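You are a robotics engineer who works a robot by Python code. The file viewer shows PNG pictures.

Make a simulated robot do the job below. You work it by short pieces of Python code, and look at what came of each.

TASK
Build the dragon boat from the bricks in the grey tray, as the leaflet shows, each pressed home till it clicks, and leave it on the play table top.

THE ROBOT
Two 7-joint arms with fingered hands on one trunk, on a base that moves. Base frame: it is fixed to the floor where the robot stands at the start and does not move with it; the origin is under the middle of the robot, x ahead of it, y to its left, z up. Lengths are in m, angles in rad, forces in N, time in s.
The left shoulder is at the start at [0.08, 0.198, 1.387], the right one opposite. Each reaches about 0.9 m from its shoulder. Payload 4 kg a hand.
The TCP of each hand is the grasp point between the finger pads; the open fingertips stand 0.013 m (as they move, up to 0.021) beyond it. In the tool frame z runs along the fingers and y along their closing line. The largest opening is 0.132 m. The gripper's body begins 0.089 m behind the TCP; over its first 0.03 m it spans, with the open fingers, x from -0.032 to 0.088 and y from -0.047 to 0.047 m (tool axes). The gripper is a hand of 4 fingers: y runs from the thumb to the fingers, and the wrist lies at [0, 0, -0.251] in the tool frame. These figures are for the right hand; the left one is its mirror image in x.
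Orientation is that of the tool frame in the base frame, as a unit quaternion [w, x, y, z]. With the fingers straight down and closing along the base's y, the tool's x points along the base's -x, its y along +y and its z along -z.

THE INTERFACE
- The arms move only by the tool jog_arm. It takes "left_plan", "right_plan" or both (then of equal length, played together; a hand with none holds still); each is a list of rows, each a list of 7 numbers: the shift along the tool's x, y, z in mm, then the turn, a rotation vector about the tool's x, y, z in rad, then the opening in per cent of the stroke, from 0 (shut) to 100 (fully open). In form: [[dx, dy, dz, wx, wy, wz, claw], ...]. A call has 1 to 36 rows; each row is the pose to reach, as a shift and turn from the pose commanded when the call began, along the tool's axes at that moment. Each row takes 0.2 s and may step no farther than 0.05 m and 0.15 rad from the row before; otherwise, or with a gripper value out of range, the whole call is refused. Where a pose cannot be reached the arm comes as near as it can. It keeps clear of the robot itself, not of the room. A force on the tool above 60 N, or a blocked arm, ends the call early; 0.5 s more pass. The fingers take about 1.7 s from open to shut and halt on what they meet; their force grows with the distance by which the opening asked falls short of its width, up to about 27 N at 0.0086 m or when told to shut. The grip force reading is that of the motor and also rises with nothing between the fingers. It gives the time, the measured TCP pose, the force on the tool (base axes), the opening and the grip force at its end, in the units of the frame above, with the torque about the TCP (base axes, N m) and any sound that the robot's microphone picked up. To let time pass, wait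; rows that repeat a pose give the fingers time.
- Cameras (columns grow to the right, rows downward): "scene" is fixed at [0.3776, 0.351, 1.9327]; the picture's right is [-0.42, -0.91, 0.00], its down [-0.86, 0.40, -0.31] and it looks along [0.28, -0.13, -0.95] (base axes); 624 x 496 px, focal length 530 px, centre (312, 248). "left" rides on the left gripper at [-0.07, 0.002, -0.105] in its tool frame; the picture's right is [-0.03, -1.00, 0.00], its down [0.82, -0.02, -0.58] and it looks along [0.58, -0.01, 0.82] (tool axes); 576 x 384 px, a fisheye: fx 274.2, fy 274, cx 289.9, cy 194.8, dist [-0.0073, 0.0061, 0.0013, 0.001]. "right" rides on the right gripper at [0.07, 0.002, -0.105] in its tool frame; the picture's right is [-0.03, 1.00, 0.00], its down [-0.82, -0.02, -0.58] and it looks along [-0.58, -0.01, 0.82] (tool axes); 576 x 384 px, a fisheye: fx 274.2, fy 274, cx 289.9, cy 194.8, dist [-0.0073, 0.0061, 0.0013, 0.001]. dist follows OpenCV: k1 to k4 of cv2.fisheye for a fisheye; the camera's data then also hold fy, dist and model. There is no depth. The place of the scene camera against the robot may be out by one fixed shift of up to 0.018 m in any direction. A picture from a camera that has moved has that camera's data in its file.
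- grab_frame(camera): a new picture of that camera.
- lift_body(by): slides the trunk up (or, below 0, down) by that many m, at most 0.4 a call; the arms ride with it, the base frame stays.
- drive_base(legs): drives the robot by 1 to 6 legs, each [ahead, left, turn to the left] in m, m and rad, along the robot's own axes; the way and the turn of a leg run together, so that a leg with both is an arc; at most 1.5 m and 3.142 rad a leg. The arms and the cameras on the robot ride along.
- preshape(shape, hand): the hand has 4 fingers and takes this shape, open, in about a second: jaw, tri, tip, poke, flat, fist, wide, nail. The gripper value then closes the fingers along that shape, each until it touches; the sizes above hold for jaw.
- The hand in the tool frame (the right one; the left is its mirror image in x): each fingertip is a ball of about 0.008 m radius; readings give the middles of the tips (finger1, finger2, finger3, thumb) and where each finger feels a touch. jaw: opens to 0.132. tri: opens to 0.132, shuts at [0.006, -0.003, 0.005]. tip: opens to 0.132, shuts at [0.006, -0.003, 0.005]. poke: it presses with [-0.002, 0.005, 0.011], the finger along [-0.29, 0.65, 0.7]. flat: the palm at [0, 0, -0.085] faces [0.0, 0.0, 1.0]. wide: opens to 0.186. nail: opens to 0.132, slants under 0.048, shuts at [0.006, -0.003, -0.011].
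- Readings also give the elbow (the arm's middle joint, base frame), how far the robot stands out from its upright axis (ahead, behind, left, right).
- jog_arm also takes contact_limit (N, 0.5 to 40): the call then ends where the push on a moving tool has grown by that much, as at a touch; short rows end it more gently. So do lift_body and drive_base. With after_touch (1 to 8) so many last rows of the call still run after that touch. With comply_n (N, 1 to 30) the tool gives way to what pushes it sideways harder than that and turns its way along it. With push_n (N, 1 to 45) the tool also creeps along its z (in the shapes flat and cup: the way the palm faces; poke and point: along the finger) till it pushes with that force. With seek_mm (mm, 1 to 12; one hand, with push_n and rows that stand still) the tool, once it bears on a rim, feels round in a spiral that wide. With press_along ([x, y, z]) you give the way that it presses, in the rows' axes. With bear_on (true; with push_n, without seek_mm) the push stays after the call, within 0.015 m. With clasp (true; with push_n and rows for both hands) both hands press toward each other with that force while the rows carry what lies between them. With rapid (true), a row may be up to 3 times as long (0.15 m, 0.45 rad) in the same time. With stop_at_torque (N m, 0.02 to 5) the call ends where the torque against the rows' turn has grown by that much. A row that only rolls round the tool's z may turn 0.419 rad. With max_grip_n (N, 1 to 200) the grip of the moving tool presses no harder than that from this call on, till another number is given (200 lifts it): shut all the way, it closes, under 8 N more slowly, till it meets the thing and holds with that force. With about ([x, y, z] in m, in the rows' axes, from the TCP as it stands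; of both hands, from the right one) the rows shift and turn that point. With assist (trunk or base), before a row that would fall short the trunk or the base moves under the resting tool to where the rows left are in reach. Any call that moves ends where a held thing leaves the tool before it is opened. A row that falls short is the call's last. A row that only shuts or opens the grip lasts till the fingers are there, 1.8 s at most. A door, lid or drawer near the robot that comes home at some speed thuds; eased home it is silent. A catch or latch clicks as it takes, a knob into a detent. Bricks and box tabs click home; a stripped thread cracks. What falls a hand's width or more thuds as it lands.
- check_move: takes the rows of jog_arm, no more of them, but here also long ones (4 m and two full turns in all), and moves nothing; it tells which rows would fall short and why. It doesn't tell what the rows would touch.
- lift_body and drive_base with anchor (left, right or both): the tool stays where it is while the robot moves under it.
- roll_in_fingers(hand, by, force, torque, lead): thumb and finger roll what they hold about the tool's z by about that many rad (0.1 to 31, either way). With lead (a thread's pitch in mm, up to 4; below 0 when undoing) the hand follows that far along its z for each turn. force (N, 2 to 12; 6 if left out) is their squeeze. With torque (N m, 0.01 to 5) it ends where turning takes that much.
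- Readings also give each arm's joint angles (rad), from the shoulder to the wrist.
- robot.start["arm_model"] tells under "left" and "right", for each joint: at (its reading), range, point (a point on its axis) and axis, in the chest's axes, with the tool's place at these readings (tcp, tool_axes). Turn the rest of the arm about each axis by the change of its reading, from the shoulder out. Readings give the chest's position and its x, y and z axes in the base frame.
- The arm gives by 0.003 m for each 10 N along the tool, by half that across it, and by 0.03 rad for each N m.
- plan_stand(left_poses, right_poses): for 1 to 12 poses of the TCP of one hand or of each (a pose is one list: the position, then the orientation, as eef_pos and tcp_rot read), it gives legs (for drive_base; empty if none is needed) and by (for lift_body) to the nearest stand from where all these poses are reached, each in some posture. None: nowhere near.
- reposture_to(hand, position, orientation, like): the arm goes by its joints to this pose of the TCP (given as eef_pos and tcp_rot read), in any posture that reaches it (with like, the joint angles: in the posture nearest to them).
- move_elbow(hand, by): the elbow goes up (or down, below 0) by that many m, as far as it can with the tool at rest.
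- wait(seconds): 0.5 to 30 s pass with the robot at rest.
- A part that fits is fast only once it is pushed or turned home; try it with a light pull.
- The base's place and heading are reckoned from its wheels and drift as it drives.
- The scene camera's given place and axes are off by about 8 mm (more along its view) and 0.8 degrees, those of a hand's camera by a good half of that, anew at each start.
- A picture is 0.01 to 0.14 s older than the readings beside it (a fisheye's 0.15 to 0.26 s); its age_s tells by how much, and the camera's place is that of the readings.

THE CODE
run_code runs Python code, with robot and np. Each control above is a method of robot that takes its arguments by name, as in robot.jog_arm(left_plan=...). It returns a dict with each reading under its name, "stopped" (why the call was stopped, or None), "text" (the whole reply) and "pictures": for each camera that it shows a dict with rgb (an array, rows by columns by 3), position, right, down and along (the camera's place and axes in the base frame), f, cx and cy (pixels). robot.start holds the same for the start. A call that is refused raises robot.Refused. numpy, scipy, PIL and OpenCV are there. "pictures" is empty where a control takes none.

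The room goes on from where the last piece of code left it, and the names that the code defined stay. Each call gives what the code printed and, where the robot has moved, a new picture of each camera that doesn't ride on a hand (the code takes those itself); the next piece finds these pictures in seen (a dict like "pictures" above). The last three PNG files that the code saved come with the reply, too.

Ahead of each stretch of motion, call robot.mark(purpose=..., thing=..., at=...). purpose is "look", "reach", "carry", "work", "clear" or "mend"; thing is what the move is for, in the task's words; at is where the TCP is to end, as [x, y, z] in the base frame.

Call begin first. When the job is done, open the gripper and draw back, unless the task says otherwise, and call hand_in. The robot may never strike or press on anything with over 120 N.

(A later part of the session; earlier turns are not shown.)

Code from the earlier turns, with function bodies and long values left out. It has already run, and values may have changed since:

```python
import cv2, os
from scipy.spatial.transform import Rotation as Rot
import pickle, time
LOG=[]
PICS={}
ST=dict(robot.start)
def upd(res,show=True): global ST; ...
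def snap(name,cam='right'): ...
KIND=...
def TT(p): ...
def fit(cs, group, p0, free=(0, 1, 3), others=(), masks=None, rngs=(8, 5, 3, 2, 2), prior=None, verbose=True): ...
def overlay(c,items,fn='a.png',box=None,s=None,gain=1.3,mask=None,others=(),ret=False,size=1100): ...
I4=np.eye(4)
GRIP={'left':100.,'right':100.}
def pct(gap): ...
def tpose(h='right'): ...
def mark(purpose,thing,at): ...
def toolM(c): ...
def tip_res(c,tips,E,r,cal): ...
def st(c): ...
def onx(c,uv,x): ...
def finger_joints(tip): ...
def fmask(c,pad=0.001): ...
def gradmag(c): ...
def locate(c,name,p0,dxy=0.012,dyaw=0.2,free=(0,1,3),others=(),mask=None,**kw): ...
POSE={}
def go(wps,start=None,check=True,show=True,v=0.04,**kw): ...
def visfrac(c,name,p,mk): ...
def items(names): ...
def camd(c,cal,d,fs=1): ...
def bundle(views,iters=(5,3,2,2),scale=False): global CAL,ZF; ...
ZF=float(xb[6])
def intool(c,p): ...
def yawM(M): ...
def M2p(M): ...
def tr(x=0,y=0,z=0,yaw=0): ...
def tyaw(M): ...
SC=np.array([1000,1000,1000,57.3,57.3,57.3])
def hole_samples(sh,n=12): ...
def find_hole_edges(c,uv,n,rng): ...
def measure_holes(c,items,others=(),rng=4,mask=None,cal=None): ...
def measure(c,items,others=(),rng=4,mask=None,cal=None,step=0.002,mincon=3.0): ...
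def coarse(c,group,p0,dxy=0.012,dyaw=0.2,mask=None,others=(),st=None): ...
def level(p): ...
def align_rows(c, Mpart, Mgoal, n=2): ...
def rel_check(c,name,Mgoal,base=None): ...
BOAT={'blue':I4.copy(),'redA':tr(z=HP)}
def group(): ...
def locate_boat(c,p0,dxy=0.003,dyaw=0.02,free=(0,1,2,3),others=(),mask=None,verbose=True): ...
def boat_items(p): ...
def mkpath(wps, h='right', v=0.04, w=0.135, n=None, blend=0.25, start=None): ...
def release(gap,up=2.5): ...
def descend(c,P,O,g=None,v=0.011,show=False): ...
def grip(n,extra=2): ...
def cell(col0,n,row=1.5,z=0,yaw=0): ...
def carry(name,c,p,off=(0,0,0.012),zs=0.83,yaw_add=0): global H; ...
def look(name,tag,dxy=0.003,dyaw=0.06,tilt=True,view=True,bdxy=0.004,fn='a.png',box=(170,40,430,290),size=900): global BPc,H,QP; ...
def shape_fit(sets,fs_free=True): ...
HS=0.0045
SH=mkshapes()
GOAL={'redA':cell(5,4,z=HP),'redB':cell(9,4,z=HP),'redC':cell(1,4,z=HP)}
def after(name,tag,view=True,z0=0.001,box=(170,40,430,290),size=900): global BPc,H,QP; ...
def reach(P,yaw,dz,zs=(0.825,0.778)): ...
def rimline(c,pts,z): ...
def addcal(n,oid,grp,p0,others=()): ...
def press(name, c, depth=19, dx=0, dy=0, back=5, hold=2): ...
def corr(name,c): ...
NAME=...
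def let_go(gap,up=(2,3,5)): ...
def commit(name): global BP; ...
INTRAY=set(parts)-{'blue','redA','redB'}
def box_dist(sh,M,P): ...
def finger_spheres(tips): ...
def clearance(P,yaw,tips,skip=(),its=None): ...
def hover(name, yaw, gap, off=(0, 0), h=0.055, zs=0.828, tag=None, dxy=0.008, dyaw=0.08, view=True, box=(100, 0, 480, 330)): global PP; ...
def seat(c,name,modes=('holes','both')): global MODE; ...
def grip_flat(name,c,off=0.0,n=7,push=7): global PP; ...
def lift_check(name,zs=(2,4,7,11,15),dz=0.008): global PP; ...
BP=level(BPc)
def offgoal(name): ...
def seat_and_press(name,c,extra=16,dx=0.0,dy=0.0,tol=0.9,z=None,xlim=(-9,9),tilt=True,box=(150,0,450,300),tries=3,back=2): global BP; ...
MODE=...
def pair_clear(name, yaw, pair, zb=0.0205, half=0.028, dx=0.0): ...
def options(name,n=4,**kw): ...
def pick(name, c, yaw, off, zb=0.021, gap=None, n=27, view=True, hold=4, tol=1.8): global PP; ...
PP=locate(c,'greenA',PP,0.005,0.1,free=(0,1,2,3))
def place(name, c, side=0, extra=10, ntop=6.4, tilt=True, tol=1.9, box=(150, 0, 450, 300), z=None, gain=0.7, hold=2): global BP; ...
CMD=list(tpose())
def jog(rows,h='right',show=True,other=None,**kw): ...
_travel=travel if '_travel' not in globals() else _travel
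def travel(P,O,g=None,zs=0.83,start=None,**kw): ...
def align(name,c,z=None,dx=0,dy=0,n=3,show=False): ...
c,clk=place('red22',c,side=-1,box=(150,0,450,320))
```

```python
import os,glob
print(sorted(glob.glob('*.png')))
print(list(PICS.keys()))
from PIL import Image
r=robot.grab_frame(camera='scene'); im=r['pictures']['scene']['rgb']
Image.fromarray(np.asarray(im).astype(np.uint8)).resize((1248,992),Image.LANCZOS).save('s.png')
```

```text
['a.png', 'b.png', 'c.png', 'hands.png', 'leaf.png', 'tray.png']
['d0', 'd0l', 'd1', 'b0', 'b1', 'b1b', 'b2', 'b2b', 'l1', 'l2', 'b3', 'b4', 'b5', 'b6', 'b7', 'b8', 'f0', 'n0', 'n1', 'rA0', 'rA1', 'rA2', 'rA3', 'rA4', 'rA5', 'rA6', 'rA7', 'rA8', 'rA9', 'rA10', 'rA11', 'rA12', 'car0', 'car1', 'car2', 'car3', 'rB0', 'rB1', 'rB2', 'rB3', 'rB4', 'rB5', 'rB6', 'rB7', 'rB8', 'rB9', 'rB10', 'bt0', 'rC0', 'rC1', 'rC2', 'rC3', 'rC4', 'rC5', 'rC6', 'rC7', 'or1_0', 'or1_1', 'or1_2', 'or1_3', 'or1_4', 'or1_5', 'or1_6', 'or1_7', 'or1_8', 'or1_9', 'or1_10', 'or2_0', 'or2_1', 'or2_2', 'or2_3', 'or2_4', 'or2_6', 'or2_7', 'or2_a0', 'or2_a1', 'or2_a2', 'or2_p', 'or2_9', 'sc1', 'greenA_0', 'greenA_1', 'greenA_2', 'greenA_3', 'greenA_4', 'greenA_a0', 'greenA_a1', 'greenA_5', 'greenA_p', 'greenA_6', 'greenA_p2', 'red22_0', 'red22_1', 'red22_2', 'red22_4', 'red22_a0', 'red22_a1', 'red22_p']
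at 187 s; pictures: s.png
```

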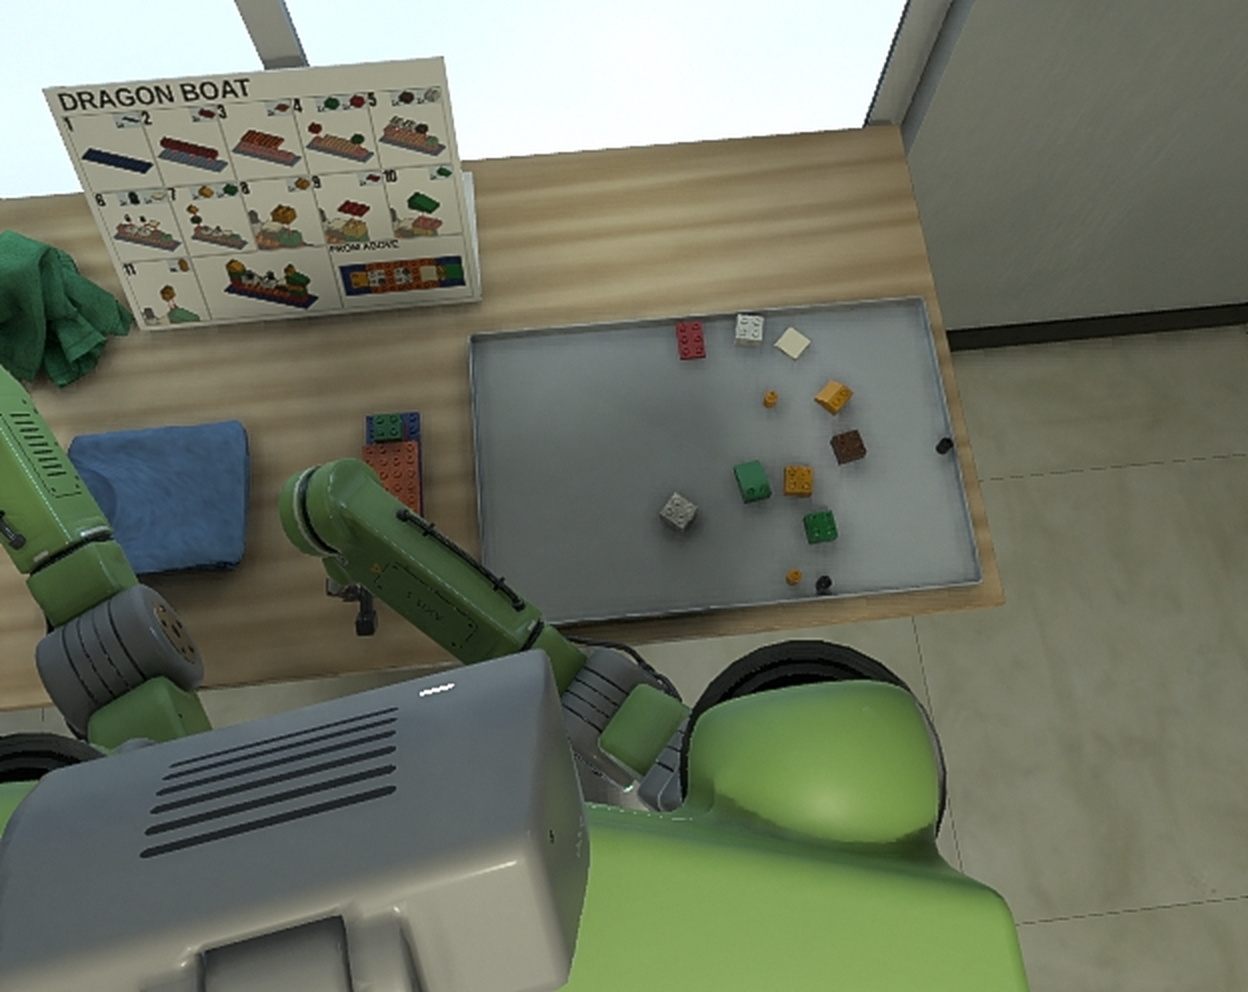

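View leaf.png

```text
The path leaf.png is not an absolute path, it should start with `/`. Maybe you meant /leaf.png?
```

```python
print(os.getcwd())
Image.open('leaf.png').save('l2.png')
```

```text
/workdir/runs/start0
at 187 s; pictures: l2.png
```

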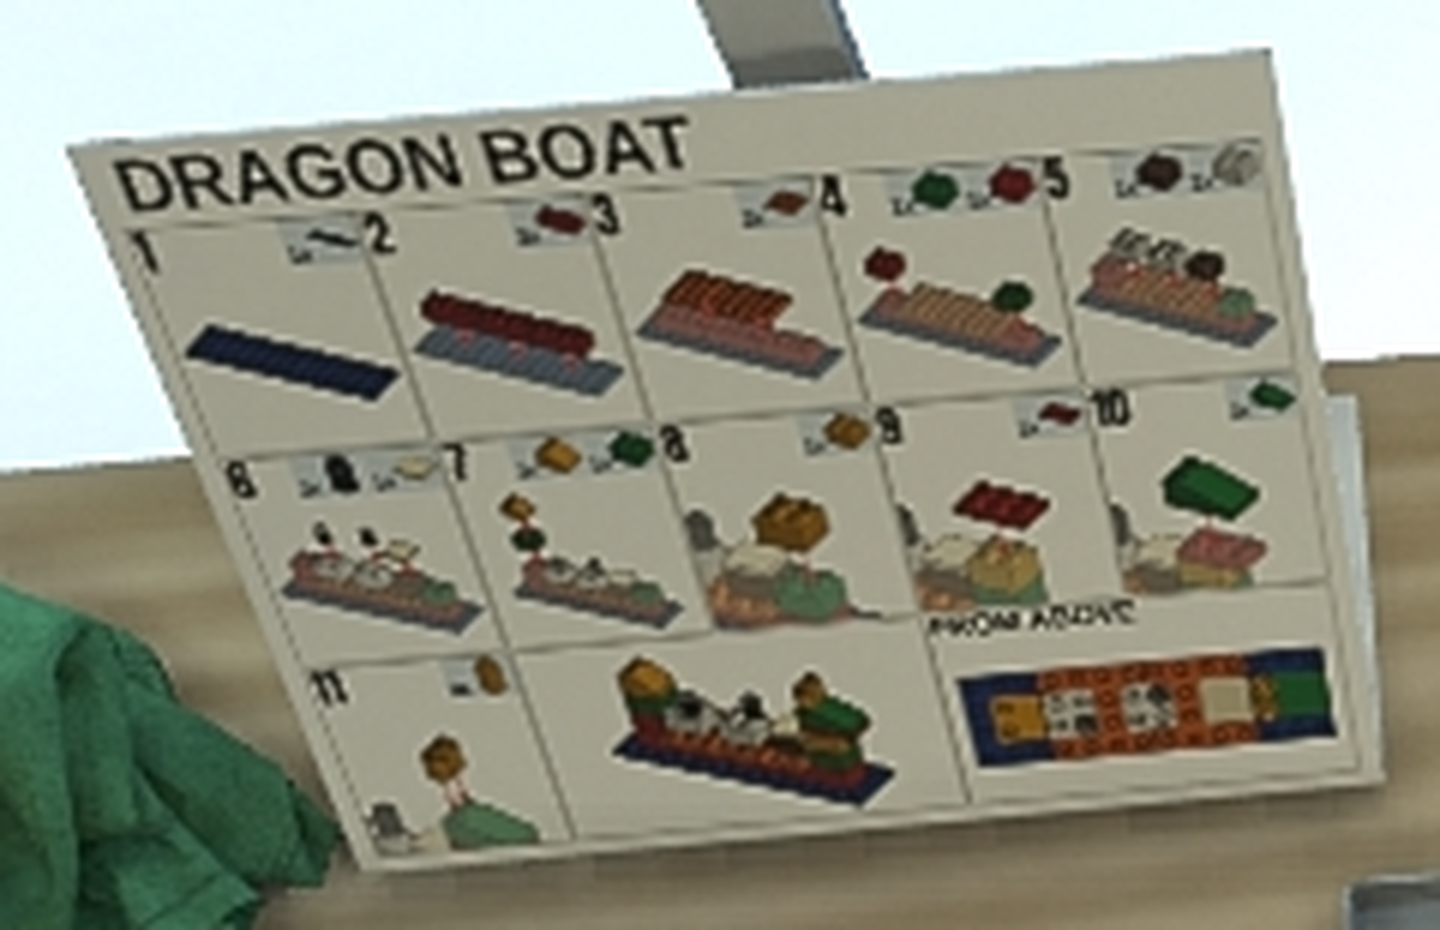

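```python
options('brown',zb=0.0227)
yw=POSE['brown'][3]+np.pi/2
c=hover('brown',yw,0.046,off=(-0.018,0),zs=0.845)
```

```text
brown -78 near [('yslope', 6.8)] far [('gold', 6.3)]
brown 12 near [('yslope', 1.9)] far [('gold', 14.8)]
brown 102 near [('gold', 6.3)] far [('yslope', 6.8)]
brown -168 near [('gold', 14.8)] far [('yslope', 1.9)]
brown fit mm [205.79 150.62 763.49] deg [-77.62   0.     0.  ] n 132 med|r| 0.41
brown fit mm [207.29 150.95 760.64] deg [-77.34   0.     0.  ] n 131 med|r| 0.17
(array([-17.3 ,  -2.11,  56.4 ]), array([ 0.16,  0.08, 89.79])) gap 0.0453 q [0.55, 0.019, 0.613, 1.208, 2.286, 2.323, -0.024]
at 191 s; pictures: scene, a.png
```

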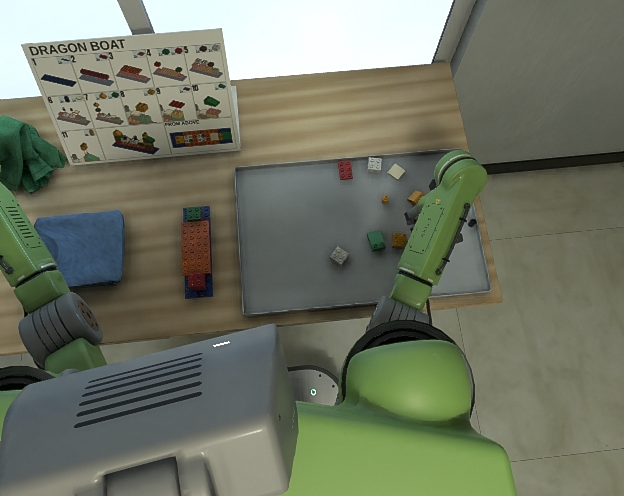

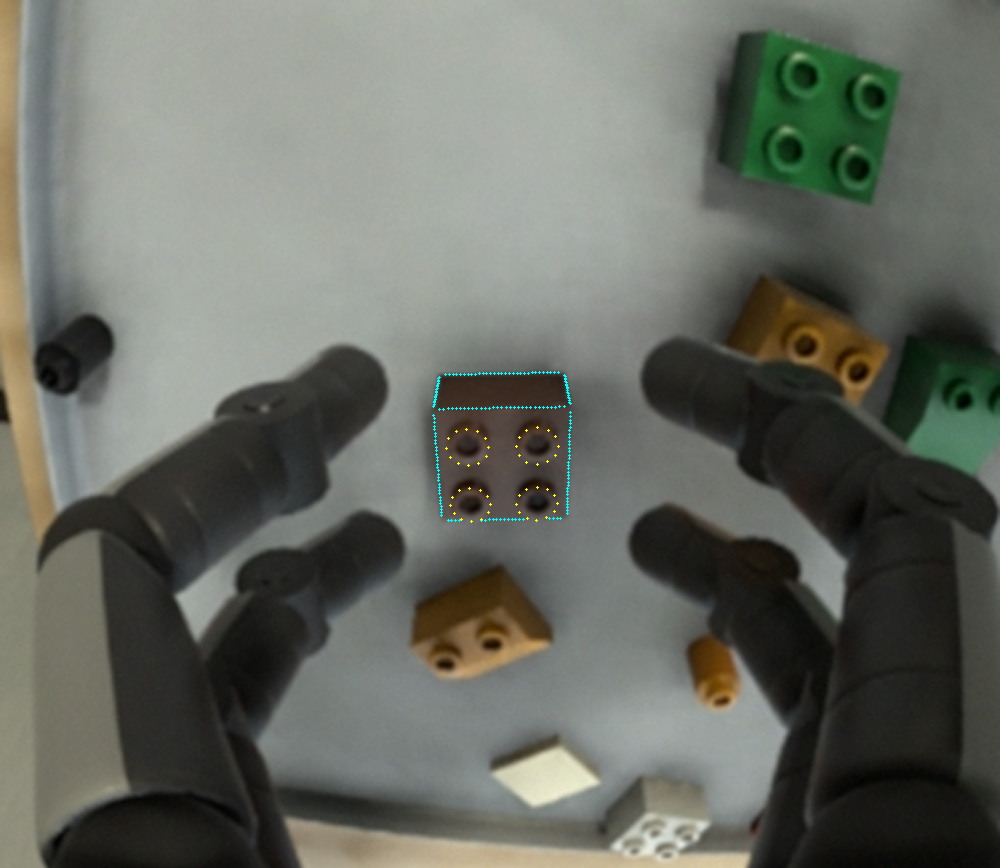

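```python
yw=PP[3]+np.pi/2
c=pick('brown',c,yw,(-0.018,0),zb=0.0222,hold=7)
```

```text
brown fit mm [206.48 149.84 758.78] deg [-77.18   0.     0.  ] n 131 med|r| 0.21
open [-17.91  -0.44  26.92] [ 0.17  0.03 90.12] [-0.1, 0.5, -1.0]
corrected by [ 0.072 -0.352  3.776]
clock: 199.5 | right_force: [1.0, 0.0, -0.5] | right_mean force: [-0.07, 0.02, -0.05] | right_moment: [-0.01, 0.0, 0.0] | right_finger_gap: 0.0099 | right_finger_force: 27.5 | right_fingertips: [[0.0186, 0.0052, 0.0042], [-0.018, 0.0211, 0.0039], [-0.018, -0.0201, 0.0055], [0.0179, -0.0055, 0.0027]] | right_touch: [-, [-0.0174, 0.0157, 0.004], [-0.0175, -0.0159, 0.0052], -] | right joints allow a turn about the tool's z of: [2.967, -3.142] | stops so far: 1
   tcp(table) [0.1873 0.1475 0.7806] yaw 12.82 zaxis [ 0.0019 -0.0021 -1.    ] q [0.555, 0.058, 0.506, 1.183, 2.388, 2.168, 0.061]
brown fit mm [205.98 152.06 764.04] deg [-77.11   0.     0.  ] n 68 med|r| 0.16
held (array([-18.25,   0.92,  16.89]), array([ 0.1 ,  0.03, 90.01]))
at 200 s; pictures: scene, a.png
```

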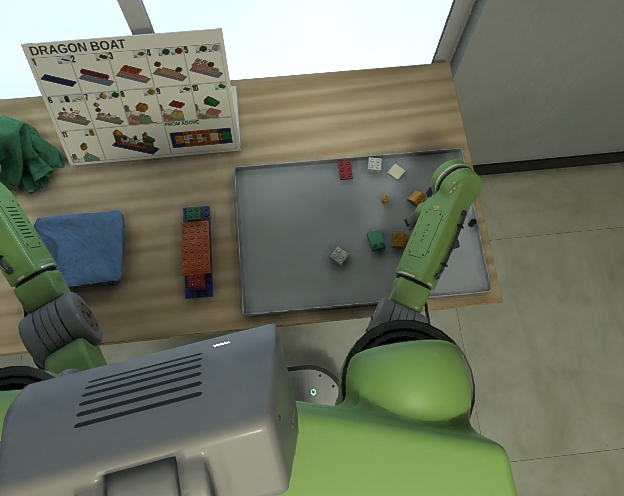

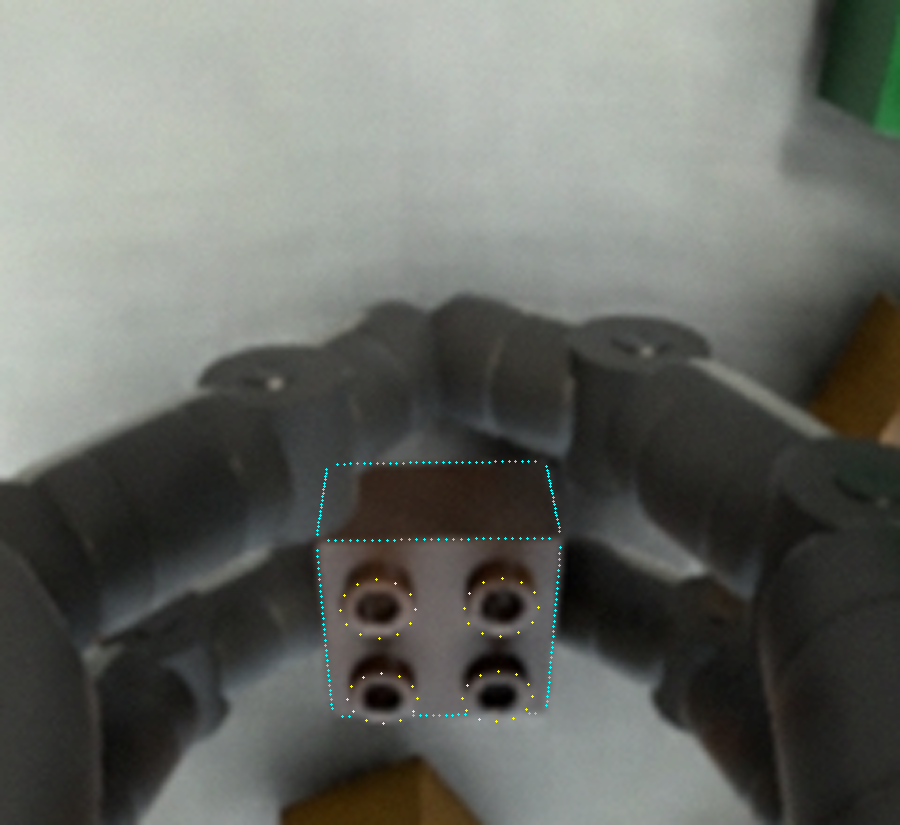

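```python
cs=[snap('brown_2b') for i in range(4)]
cm=dict(cs[-1]); cm['rgb']=np.mean([x['rgb'].astype(float) for x in cs],0).astype(np.uint8)
sh=SH['22']
for z in(0,-0.004):
    q=PP.copy(); q[2]+=z; q[0]-=z*0.75
    q=fit(cm,[(sh,I4)],q,free=(0,1,2,3),rngs=(3,2,2),masks=fmask(cm)); print(intool(cm,q))
    q=fit(cm,[(sh,I4)],q,free=(0,1,2,3,4,5),rngs=(3,2,2),masks=fmask(cm)); print(intool(cm,q))
def gam(c,g=0.55):
    d=dict(c); d['rgb']=(255*(c['rgb']/255.)**g).astype(np.uint8); return d
a=overlay(gam(cm),[(sh,TT(q))],gain=1.2,box=(240,140,360,260),size=700,ret=True)
b=cv2.resize(np.clip(gam(cm)['rgb']*1.2,0,255).astype(np.uint8)[140:260,240:360],(700,700),interpolation=cv2.INTER_CUBIC)
Image.fromarray(np.hstack([a,b])).save('a.png')
c1=PICS['brown_1']; q1=locate(c1,'brown',np.r_[0.20648,0.14984,0.75878,PP[3],0,0],0,free=(0,1,2,3))
overlay(gam(c1),[(sh,TT(q1))],'b.png',gain=1.2,box=(240,130,360,250),size=700)
```

```text
fit mm [205.95 152.07 764.07] deg [-77.14   0.     0.  ] n 68 med|r| 0.18
(array([-18.22,   0.92,  16.87]), array([ 0.1 ,  0.02, 90.04]))
fit mm [206.48 152.3  763.75] deg [-76.95   0.5   -0.72] n 68 med|r| 0.14
(array([-18.79,   1.03,  17.19]), array([-0.79, -0.36, 89.85]))
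fit mm [205.95 152.07 764.07] deg [-77.14   0.     0.  ] n 68 med|r| 0.17
(array([-18.23,   0.92,  16.87]), array([ 0.1 ,  0.02, 90.04]))
fit mm [206.49 152.31 763.74] deg [-76.96   0.51  -0.72] n 68 med|r| 0.13
(array([-18.8 ,   1.03,  17.2 ]), array([-0.8 , -0.36, 89.86]))
brown fit mm [206.48 149.84 758.78] deg [-77.18   0.     0.  ] n 131 med|r| 0.21
at 202 s; pictures: a.png, b.png
```

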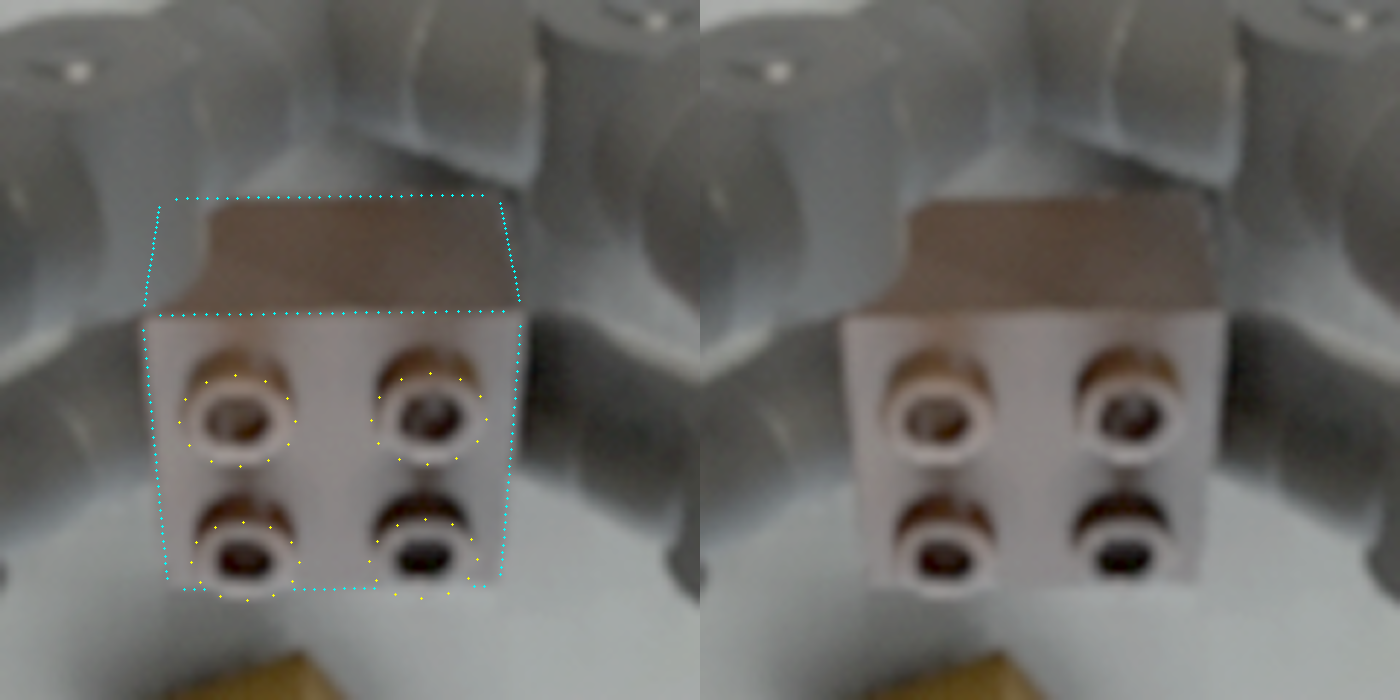

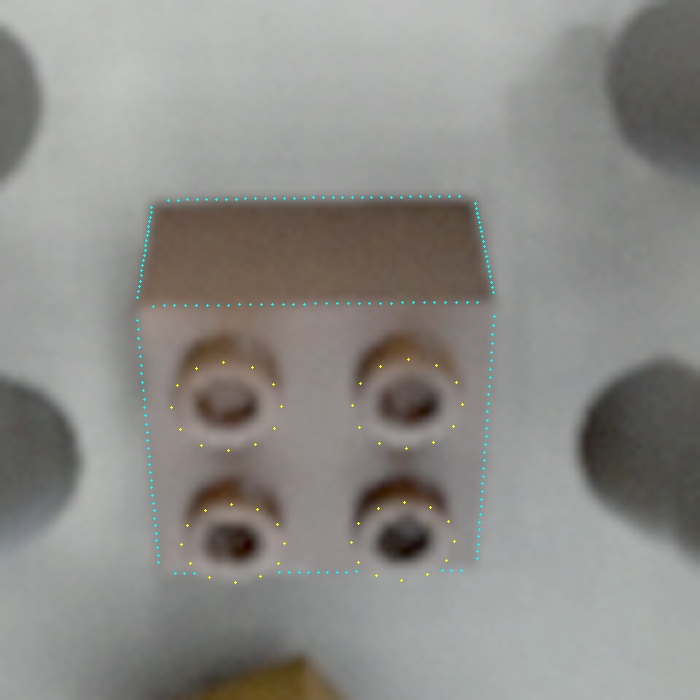

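```python
def tool_fit(tag,name,t0,yawrel=0):
    c=PICS[tag]; M=toolM(c)@tr(*(np.array(t0)/1000)); p=np.r_[M[:3,3],tyaw(toolM(c))+yawrel,0,0]
    q=locate(c,name,p,0.004,0.05,free=(0,1,2,3)); print('   ',tag,intool(c,q),'tcp',(st(c)[0]*1000).round(1)); return q
for tag in['red22_1','red22_2','red22_4','red22_a1','red22_p']: tool_fit(tag,'red22',(-18,0,21))
for tag in['greenA_1','greenA_2','greenA_a1']: tool_fit(tag,'greenA',(18,0,21))
for tag in['brown_1','brown_2']: tool_fit(tag,'brown',(-18,0,21))
```

```text
red22 fit mm [153.31  56.47 761.78] deg [-87.21   0.     0.  ] n 134 med|r| 0.22
    red22_1 (array([-17.99,  -0.25,  21.34]), array([-0.08, -0.26,  0.12])) tcp [152.7  74.4 783.2]
red22 fit mm [155.08  56.83 764.25] deg [-86.63   0.     0.  ] n 68 med|r| 0.26
    red22_2 (array([-17.66,   1.6 ,  18.78]), array([-0.06, -0.25, -0.47])) tcp [152.6  74.3 783.1]
red22 fit mm [114.47 688.08 797.9 ] deg [0.45 0.   0.  ] n 65 med|r| 0.14
    red22_4 (array([-17.23,   1.52,  18.06]), array([-0.01,  0.16, -0.53])) tcp [ 97.2 686.6 815.9]
red22 fit mm [110.22 691.68 789.39] deg [0.7 0.  0. ] n 65 med|r| 0.14
    red22_a1 (array([-17.39,   1.58,  18.19]), array([-0.12,  0.04, -0.78])) tcp [ 92.8 690.2 807.6]
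red22 fit mm [111.24 691.76 784.67] deg [0.46 0.   0.  ] n 55 med|r| 0.15
    red22_p (array([-17.26,   0.94,  17.24]), array([-0.13,  0.26, -0.55])) tcp [ 93.9 690.9 801.8]
greenA fit mm [ 84.8  361.88 763.11] deg [84.42  0.    0.  ] n 129 med|r| 0.22
    greenA_1 (array([17.7 , -0.53, 20.81]), array([0.08, 0.01, 0.07])) tcp [ 86.  379.5 783.9]
greenA fit mm [ 82.01 361.07 762.09] deg [84.17  0.    0.  ] n 121 med|r| 0.18
    greenA_2 (array([18.25,  1.13, 21.44]), array([-0.03, -0.1 ,  0.27])) tcp [ 84.9 379.2 783.5]
greenA fit mm [270.3  689.64 791.11] deg [0.66 0.   0.  ] n 119 med|r| 0.13
    greenA_a1 (array([18.51,  1.77, 19.9 ]), array([ 0.1 ,  0.11, -0.24])) tcp [288.8 688.  811. ]
brown fit mm [206.5  149.85 758.75] deg [12.8  0.   0. ] n 131 med|r| 0.2
    brown_1 (array([-17.94,  -0.44,  26.95]), array([0.09, 0.12, 0.13])) tcp [188.9 146.2 785.7]
brown fit mm [205.98 152.06 764.05] deg [12.88  0.    0.  ] n 68 med|r| 0.18
    brown_2 (array([-18.25,   0.92,  16.88]), array([0.04, 0.08, 0.02])) tcp [188.4 147.1 780.9]
at 202 s; pictures: none, as the robot has not moved
```

```python
print(MODE); M0=MODE
for tag,nm,t0 in[('red22_1','red22',(-18,0,21)),('red22_2','red22',(-18,1,21)),('red22_p','red22',(-18,1,21)),('greenA_1','greenA',(18,0,21)),('greenA_2','greenA',(18,0,21)),('brown_1','brown',(-18,0,25)),('brown_2','brown',(-18,1,18)),('brown_2b','brown',(-18,1,18))]:
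    MODE=M0; q=tool_fit(tag,nm,t0); MODE='holes'
    try:
        q=locate(PICS[tag],nm,q,0,free=(0,1,2,3)); print('   HOLES',intool(PICS[tag],q))
    except Exception as e: print('err',e)
MODE=M0
```

```text
both
red22 fit mm [153.31  56.47 761.78] deg [-87.21   0.     0.  ] n 134 med|r| 0.22
    red22_1 (array([-17.99,  -0.25,  21.34]), array([-0.08, -0.26,  0.12])) tcp [152.7  74.4 783.2]
red22 fit mm [153.2   58.34 763.9 ] deg [-87.29   0.     0.  ] n 48 med|r| 0.3
   HOLES (array([-16.11,  -0.27,  19.23]), array([-0.08, -0.26,  0.19]))
red22 fit mm [155.08  56.81 764.23] deg [-86.64   0.     0.  ] n 68 med|r| 0.25
    red22_2 (array([-17.69,   1.6 ,  18.81]), array([-0.06, -0.25, -0.46])) tcp [152.6  74.3 783.1]
red22 fit mm [155.14  57.91 765.54] deg [-86.59   0.     0.  ] n 38 med|r| 0.24
   HOLES (array([-16.58,   1.71,  17.5 ]), array([-0.06, -0.25, -0.51]))
red22 fit mm [111.23 691.76 784.67] deg [0.47 0.   0.  ] n 55 med|r| 0.15
    red22_p (array([-17.26,   0.94,  17.24]), array([-0.13,  0.26, -0.55])) tcp [ 93.9 690.9 801.8]
red22 fit mm [111.02 691.75 784.91] deg [0.71 0.   0.  ] n 32 med|r| 0.09
   HOLES (array([-17.05,   0.93,  17.  ]), array([-0.13,  0.26, -0.8 ]))
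greenA fit mm [ 84.8  361.88 763.11] deg [84.42  0.    0.  ] n 129 med|r| 0.22
    greenA_1 (array([17.7 , -0.53, 20.81]), array([0.08, 0.01, 0.07])) tcp [ 86.  379.5 783.9]
greenA fit mm [ 84.86 361.47 763.73] deg [84.15  0.    0.  ] n 48 med|r| 0.11
   HOLES (array([18.1 , -0.63, 20.19]), array([0.08, 0.01, 0.33]))
greenA fit mm [ 82.01 361.07 762.09] deg [84.17  0.    0.  ] n 121 med|r| 0.18
    greenA_2 (array([18.25,  1.13, 21.44]), array([-0.03, -0.1 ,  0.27])) tcp [ 84.9 379.2 783.5]
greenA fit mm [ 82.09 360.85 762.37] deg [83.96  0.    0.  ] n 48 med|r| 0.14
   HOLES (array([18.46,  1.04, 21.15]), array([-0.03, -0.1 ,  0.48]))
brown fit mm [206.49 149.84 758.77] deg [12.82  0.    0.  ] n 131 med|r| 0.21
    brown_1 (array([-17.92,  -0.44,  26.93]), array([0.09, 0.12, 0.12])) tcp [188.9 146.2 785.7]
brown fit mm [205.66 149.7  759.67] deg [12.64  0.    0.  ] n 48 med|r| 0.06
   HOLES (array([-17.08,  -0.39,  26.02]), array([0.09, 0.12, 0.29]))
brown fit mm [205.97 152.06 764.06] deg [12.88  0.    0.  ] n 68 med|r| 0.18
    brown_2 (array([-18.24,   0.92,  16.88]), array([0.04, 0.08, 0.02])) tcp [188.4 147.1 780.9]
brown fit mm [205.15 151.87 764.96] deg [12.74  0.    0.  ] n 36 med|r| 0.08
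   HOLES (array([-17.4 ,   0.92,  15.98]), array([0.05, 0.08, 0.16]))
brown fit mm [205.99 152.06 764.01] deg [12.89  0.    0.  ] n 68 med|r| 0.19
    brown_2b (array([-18.26,   0.9 ,  16.92]), array([0.05, 0.08, 0.01])) tcp [188.4 147.1 780.9]
brown fit mm [205.12 151.87 764.98] deg [12.8  0.   0. ] n 38 med|r| 0.06
   HOLES (array([-17.37,   0.91,  15.96]), array([0.05, 0.08, 0.1 ]))
at 202 s; pictures: none, as the robot has not moved
```

```python
mark('mend',NAME['brown'],st(c)[0]+[0,0,0.004])
g=pct(0.040)
jog([[0,0,0,0,0,0,g],[0,0.3,-2,0,0,0,g],[0,0.5,-4.5,0,0,0,g],[0,0.5,-4.5,0,0,0,g]]); time.sleep(0.3)
c=snap('brown_3'); PP=locate(c,'brown',PP,0.004,0.05,free=(0,1,2,3)); print(intool(c,PP),st(c)[0],CMD[0])
overlay(gam(c),[(sh,TT(PP))],'a.png',gain=1.2,box=(200,100,400,270),size=700)
```

```text
clock: 203.8 | right_force: [0.1, 0.4, -0.2] | right_moment: [0.02, -0.01, 0.0] | right_finger_gap: 0.0404 | right_finger_force: 0.1 | right_fingertips: [[0.0179, 0.0276, 0.0058], [-0.018, 0.0276, 0.005], [-0.0184, -0.0278, 0.005], [0.0179, -0.0281, 0.0053]] | right joints allow a turn about the tool's z of: [2.967, -3.142] | stops so far: 1
   tcp(table) [0.188  0.1471 0.787 ] yaw 12.82 zaxis [ 0.0019 -0.0021 -1.    ] q [0.555, 0.056, 0.518, 1.185, 2.375, 2.187, 0.047]
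brown fit mm [207.18 150.65 764.23] deg [-77.2   0.    0. ] n 120 med|r| 0.17
(array([-18.49,   0.42,  22.14]), array([ 0.15,  0.11, 90.13])) [0.1892 0.1461 0.7863] [0.1879 0.1475 0.7857]
at 204 s; pictures: scene, a.png
```

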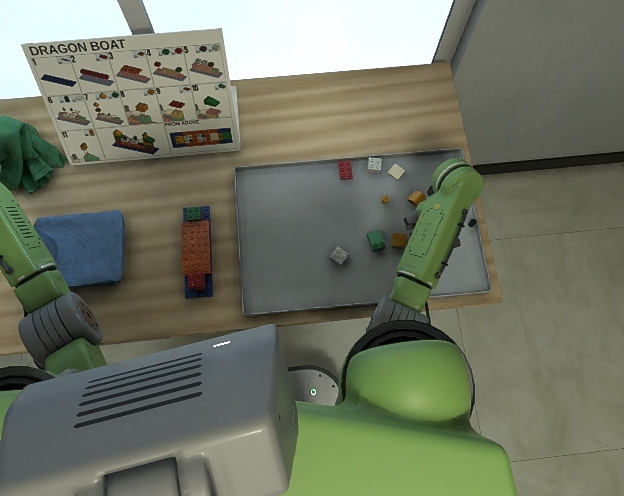

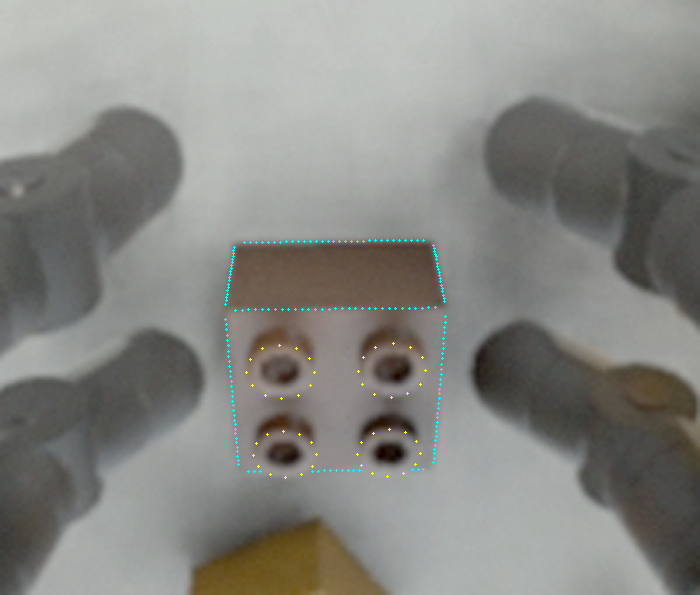

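```python
jog([[0,0,0,0,0,0,0]]*7,max_grip_n=27); time.sleep(0.2)
c=snap('brown_4'); PP=locate(c,'brown',PP,0.004,0.05,free=(0,1,2,3)); print(intool(c,PP),st(c)[0],CMD[0])
overlay(gam(c),[(sh,TT(PP))],'a.png',gain=1.2,box=(200,100,400,270),size=700)
```

```text
clock: 210.2 | right_force: [-0.5, 0.2, -0.5] | right_mean force: [0.01, 0.0, 0.04] | right_moment: [-0.02, -0.03, 0.01] | right_finger_gap: 0.0092 | right_finger_force: 27.1 | right_fingertips: [[0.0173, 0.0042, 0.0039], [-0.0175, 0.0218, 0.0039], [-0.018, -0.0185, 0.0034], [0.0177, -0.0052, 0.0037]] | right_touch: [-, [-0.018, 0.0174, 0.0042], [-0.0183, -0.0144, 0.0034], -] | right joints allow a turn about the tool's z of: [2.967, -3.142] | stops so far: 1
   tcp(table) [0.188  0.1471 0.7868] yaw 12.82 zaxis [ 0.0019 -0.0021 -1.    ] q [0.555, 0.056, 0.518, 1.185, 2.374, 2.189, 0.047]
brown fit mm [205.02 152.15 764.99] deg [-76.99   0.     0.  ] n 60 med|r| 0.1
(array([-16.8 ,   2.24,  21.12]), array([ 0.13,  0.08, 89.93])) [0.1891 0.1462 0.7861] [0.188  0.1474 0.7861]
at 211 s; pictures: scene, a.png
```

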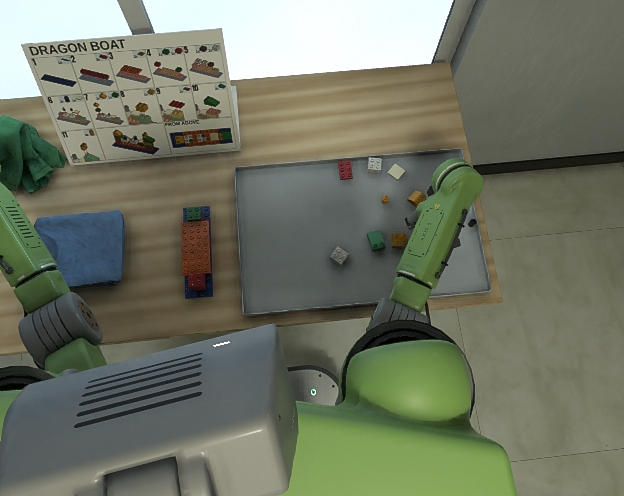

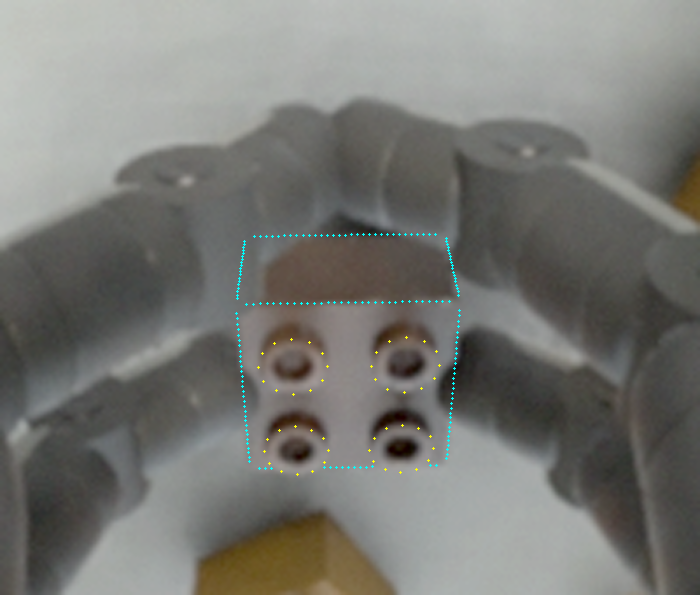

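```python
PP[3]+=np.pi/2
mark('carry',NAME['brown'],(TT(BP)@GOAL['brown'])[:3,3]+[-0.017,0,0.021])
carry('brown',c,PP,off=(-0.006,0,0.015),zs=0.848); time.sleep(0.2)
c=look('brown','brown_5',box=(150,0,450,300),bdxy=0.007)
```

```text
target yaw 0.2
clock: 215.2 | right_force: [0.0, -0.1, 0.0] | right_moment: [0.02, -0.03, -0.02] | right_finger_gap: 0.0092 | right_finger_force: 26.0 | right_fingertips: [[0.0173, 0.0042, 0.0039], [-0.0175, 0.0218, 0.0039], [-0.018, -0.0185, 0.0034], [0.0177, -0.0052, 0.0037]] | right_touch: [-, [-0.0182, 0.0172, 0.0039], [-0.0182, -0.0146, 0.0043], -] | right joints allow a turn about the tool's z of: [1.571, -4.538] | stops so far: 1
   tcp(table) [0.216  0.6877 0.8252] yaw 0.37 zaxis [-0.0026 -0.0036 -1.    ] q [-0.646, 0.473, 0.204, 1.11, 2.339, 2.238, 1.433]
brown fit mm [232.6  691.36 805.29] deg [ 0.12 -1.98  0.17] n 65 med|r| 0.13
boat fit mm [190.66 690.74 760.08] deg [0.47 0.   0.  ] n 387 med|r| 0.17
   off goal [-5.52  0.28 13.21 -0.35 -1.98  0.18] in tool (array([-16.55,   1.5 ,  20.48]), array([1.79, 0.14, 0.47]))
at 216 s; pictures: scene, a.png
```

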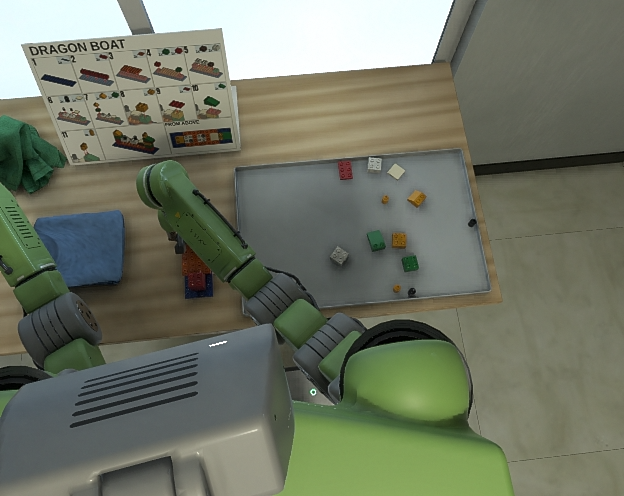

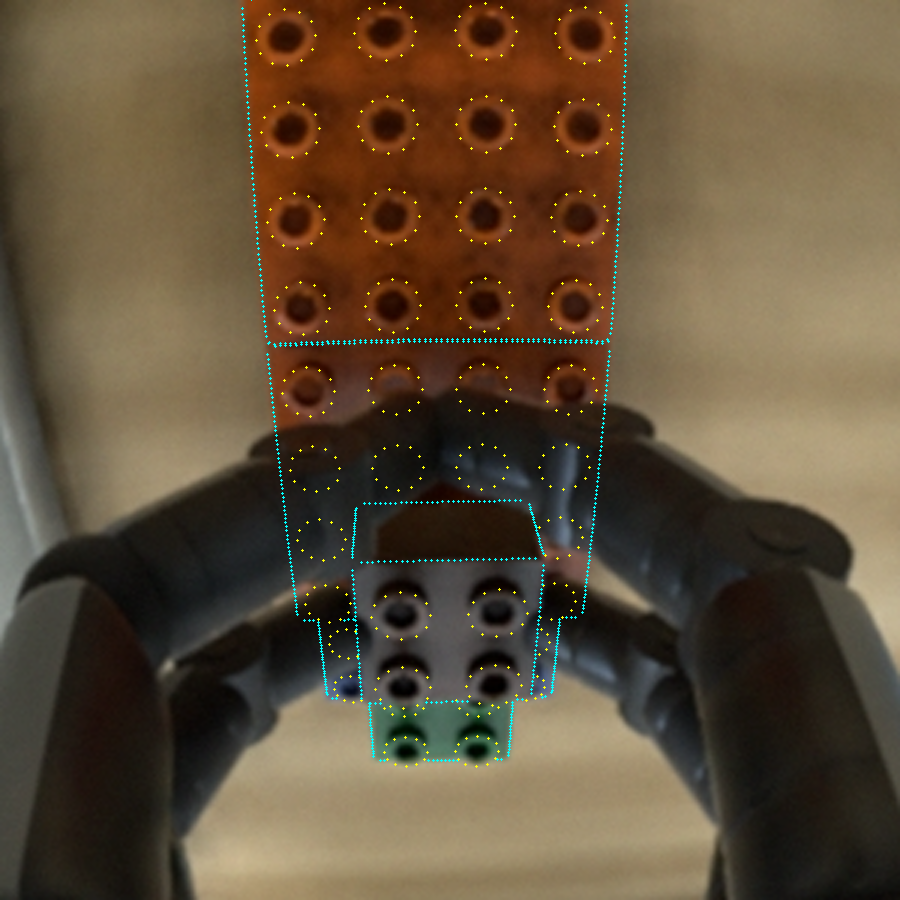

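```python
def align(name,c,z=None,dx=0,dy=0,n=3,show=False,prof=None):
    z=HS+0.001 if z is None else z
    Mg=TT(BPc)@tr(dx,dy,z)@GOAL[name]; Mp=TT(QP)
    if SH[KIND[name]].rnd: Mg=tr(*Mg[:3,3],yawM(Mp))
    r=np.array(align_rows(c,Mp,Mg,1)[0][-1]); lat=np.hypot(r[0],r[1]); o=offgoal(name)
    if prof is not None: pass
    elif abs(r[2])<3: prof=[(0.7,0.5),(1,1)]
    elif dx!=0 and o[0]*np.sign(dx)>3: prof=[(0.2,0.3),(0.5,0.65),(0.85,0.9),(1,1)]
    elif lat>3: prof=[(0.5,0),(1,0.05),(1,0.35),(1,0.8),(1,1)]
    else: prof=[(0.7,0.15),(1,0.65),(1,1)]
    return jog([[r[0]*a,r[1]*a,r[2]*b,*(r[3:6]*a),r[6]] for a,b in prof],show=show)
QP[4]*=0.5
c,clk=place('brown',c,side=-1,extra=10,z=HS+0.0012)
```

```text
brown fit mm [237.58 690.18 798.67] deg [ 0.19 -1.82  0.74] n 64 med|r| 0.13
boat fit mm [192.   689.63 760.37] deg [0.42 0.   0.  ] n 352 med|r| 0.19
   off goal [-1.88  0.22  6.3  -0.23 -1.81  0.75] in tool (array([-15.94,   1.57,  20.02]), array([1.65, 0.66, 0.33]))
clock: 220.6 | right_force: [1.3, 0.4, 3.9] | right_moment: [-0.03, -0.04, 0.01] | right_finger_gap: 0.0092 | right_finger_force: 27.2 | right_fingertips: [[0.0173, 0.0042, 0.0039], [-0.0175, 0.0209, 0.0045], [-0.018, -0.0185, 0.0034], [0.0177, -0.0052, 0.0037]] | right_touch: [-, [-0.0179, 0.0168, 0.004], [-0.0183, -0.0147, 0.0045], -] | right joints allow a turn about the tool's z of: [1.571, -4.538] | heard: click | stops so far: 1
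   tcp(table) [0.2216 0.6888 0.8116] yaw 0.48 zaxis [ 0.0013 -0.0043 -1.    ] q [-0.641, 0.503, 0.162, 1.072, 2.388, 2.154, 1.478]
CLICK
boat fit mm [191.67 690.71 760.18] deg [0.67 0.   0.  ] n 388 med|r| 0.19
   off goal [ 0.04  0.07 -0.11 -0.05  0.05 -0.15] in tool (array([-16.77,   1.87,  19.97]), array([-0.15,  0.06, -0.06])) score 34
at 221 s; pictures: scene, a.png
```

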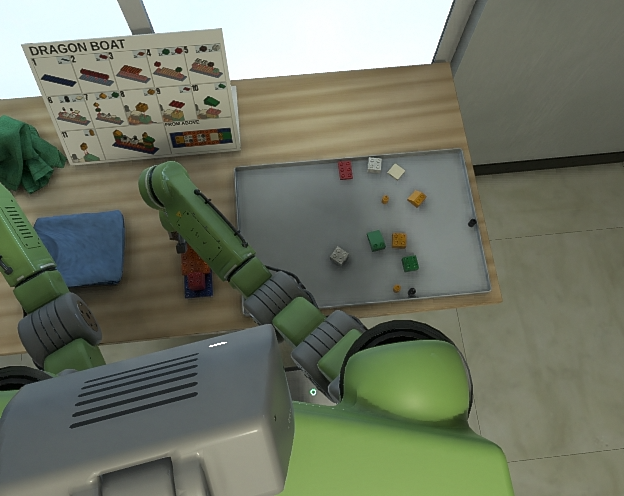

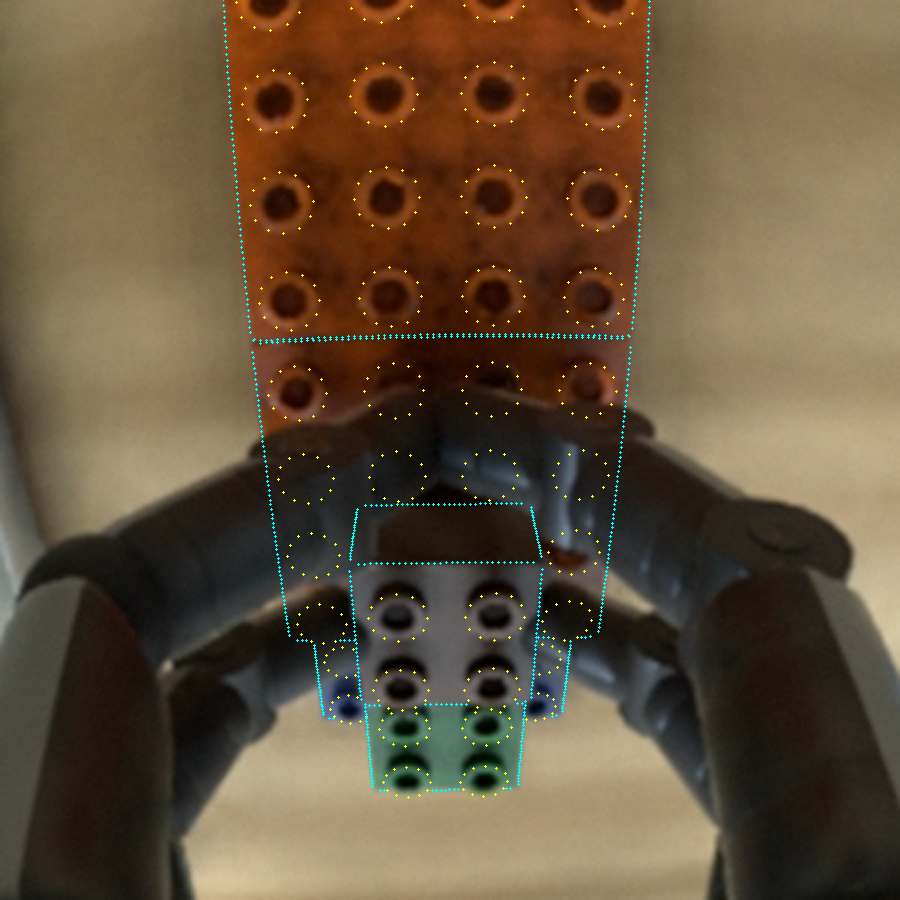

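```python
LAST='brown'; commit('brown')
GOAL['whiteA'],GOAL['whiteB']=GOAL['whiteB'],GOAL['whiteA']
options('whiteB',zb=0.0222); options('whiteB',zb=0.0222,half=0.0305)
let_go(0.043,up=(1,1.5,2))
yw=POSE['whiteB'][3]+np.pi/2
c=hover('whiteB',yw,0.044,off=(-0.018,0),zs=0.848)
```

```text
whiteB -101 near [('wall', -8.0)] far [('wall', -8.0)]
whiteB -11 near [('wall', -2.1)] far [('wall', 7.1)]
whiteB 79 near [('wall', -8.0)] far [('wall', -8.0)]
whiteB 169 near [('wall', 7.1)] far [('wall', -2.1)]
whiteB -101 near [('wall', -8.0)] far [('wall', -7.7)]
whiteB -11 near [('wall', -2.5)] far [('tile', 5.8)]
whiteB 79 near [('wall', -7.7)] far [('wall', -8.0)]
whiteB 169 near [('tile', 5.8)] far [('wall', -2.5)]
whiteB fit mm [369.02 249.42 763.49] deg [-100.84    0.      0.  ] n 131 med|r| 0.15
whiteB fit mm [368.75 249.47 763.94] deg [-100.82    0.      0.  ] n 131 med|r| 0.16
(array([-17.94,  -0.58,  54.66]), array([ 0.09,  0.  , 90.58])) gap 0.0446 q [0.234, 0.63, 0.154, 0.885, 2.454, 2.051, 0.853]
at 227 s; pictures: scene, a.png
```

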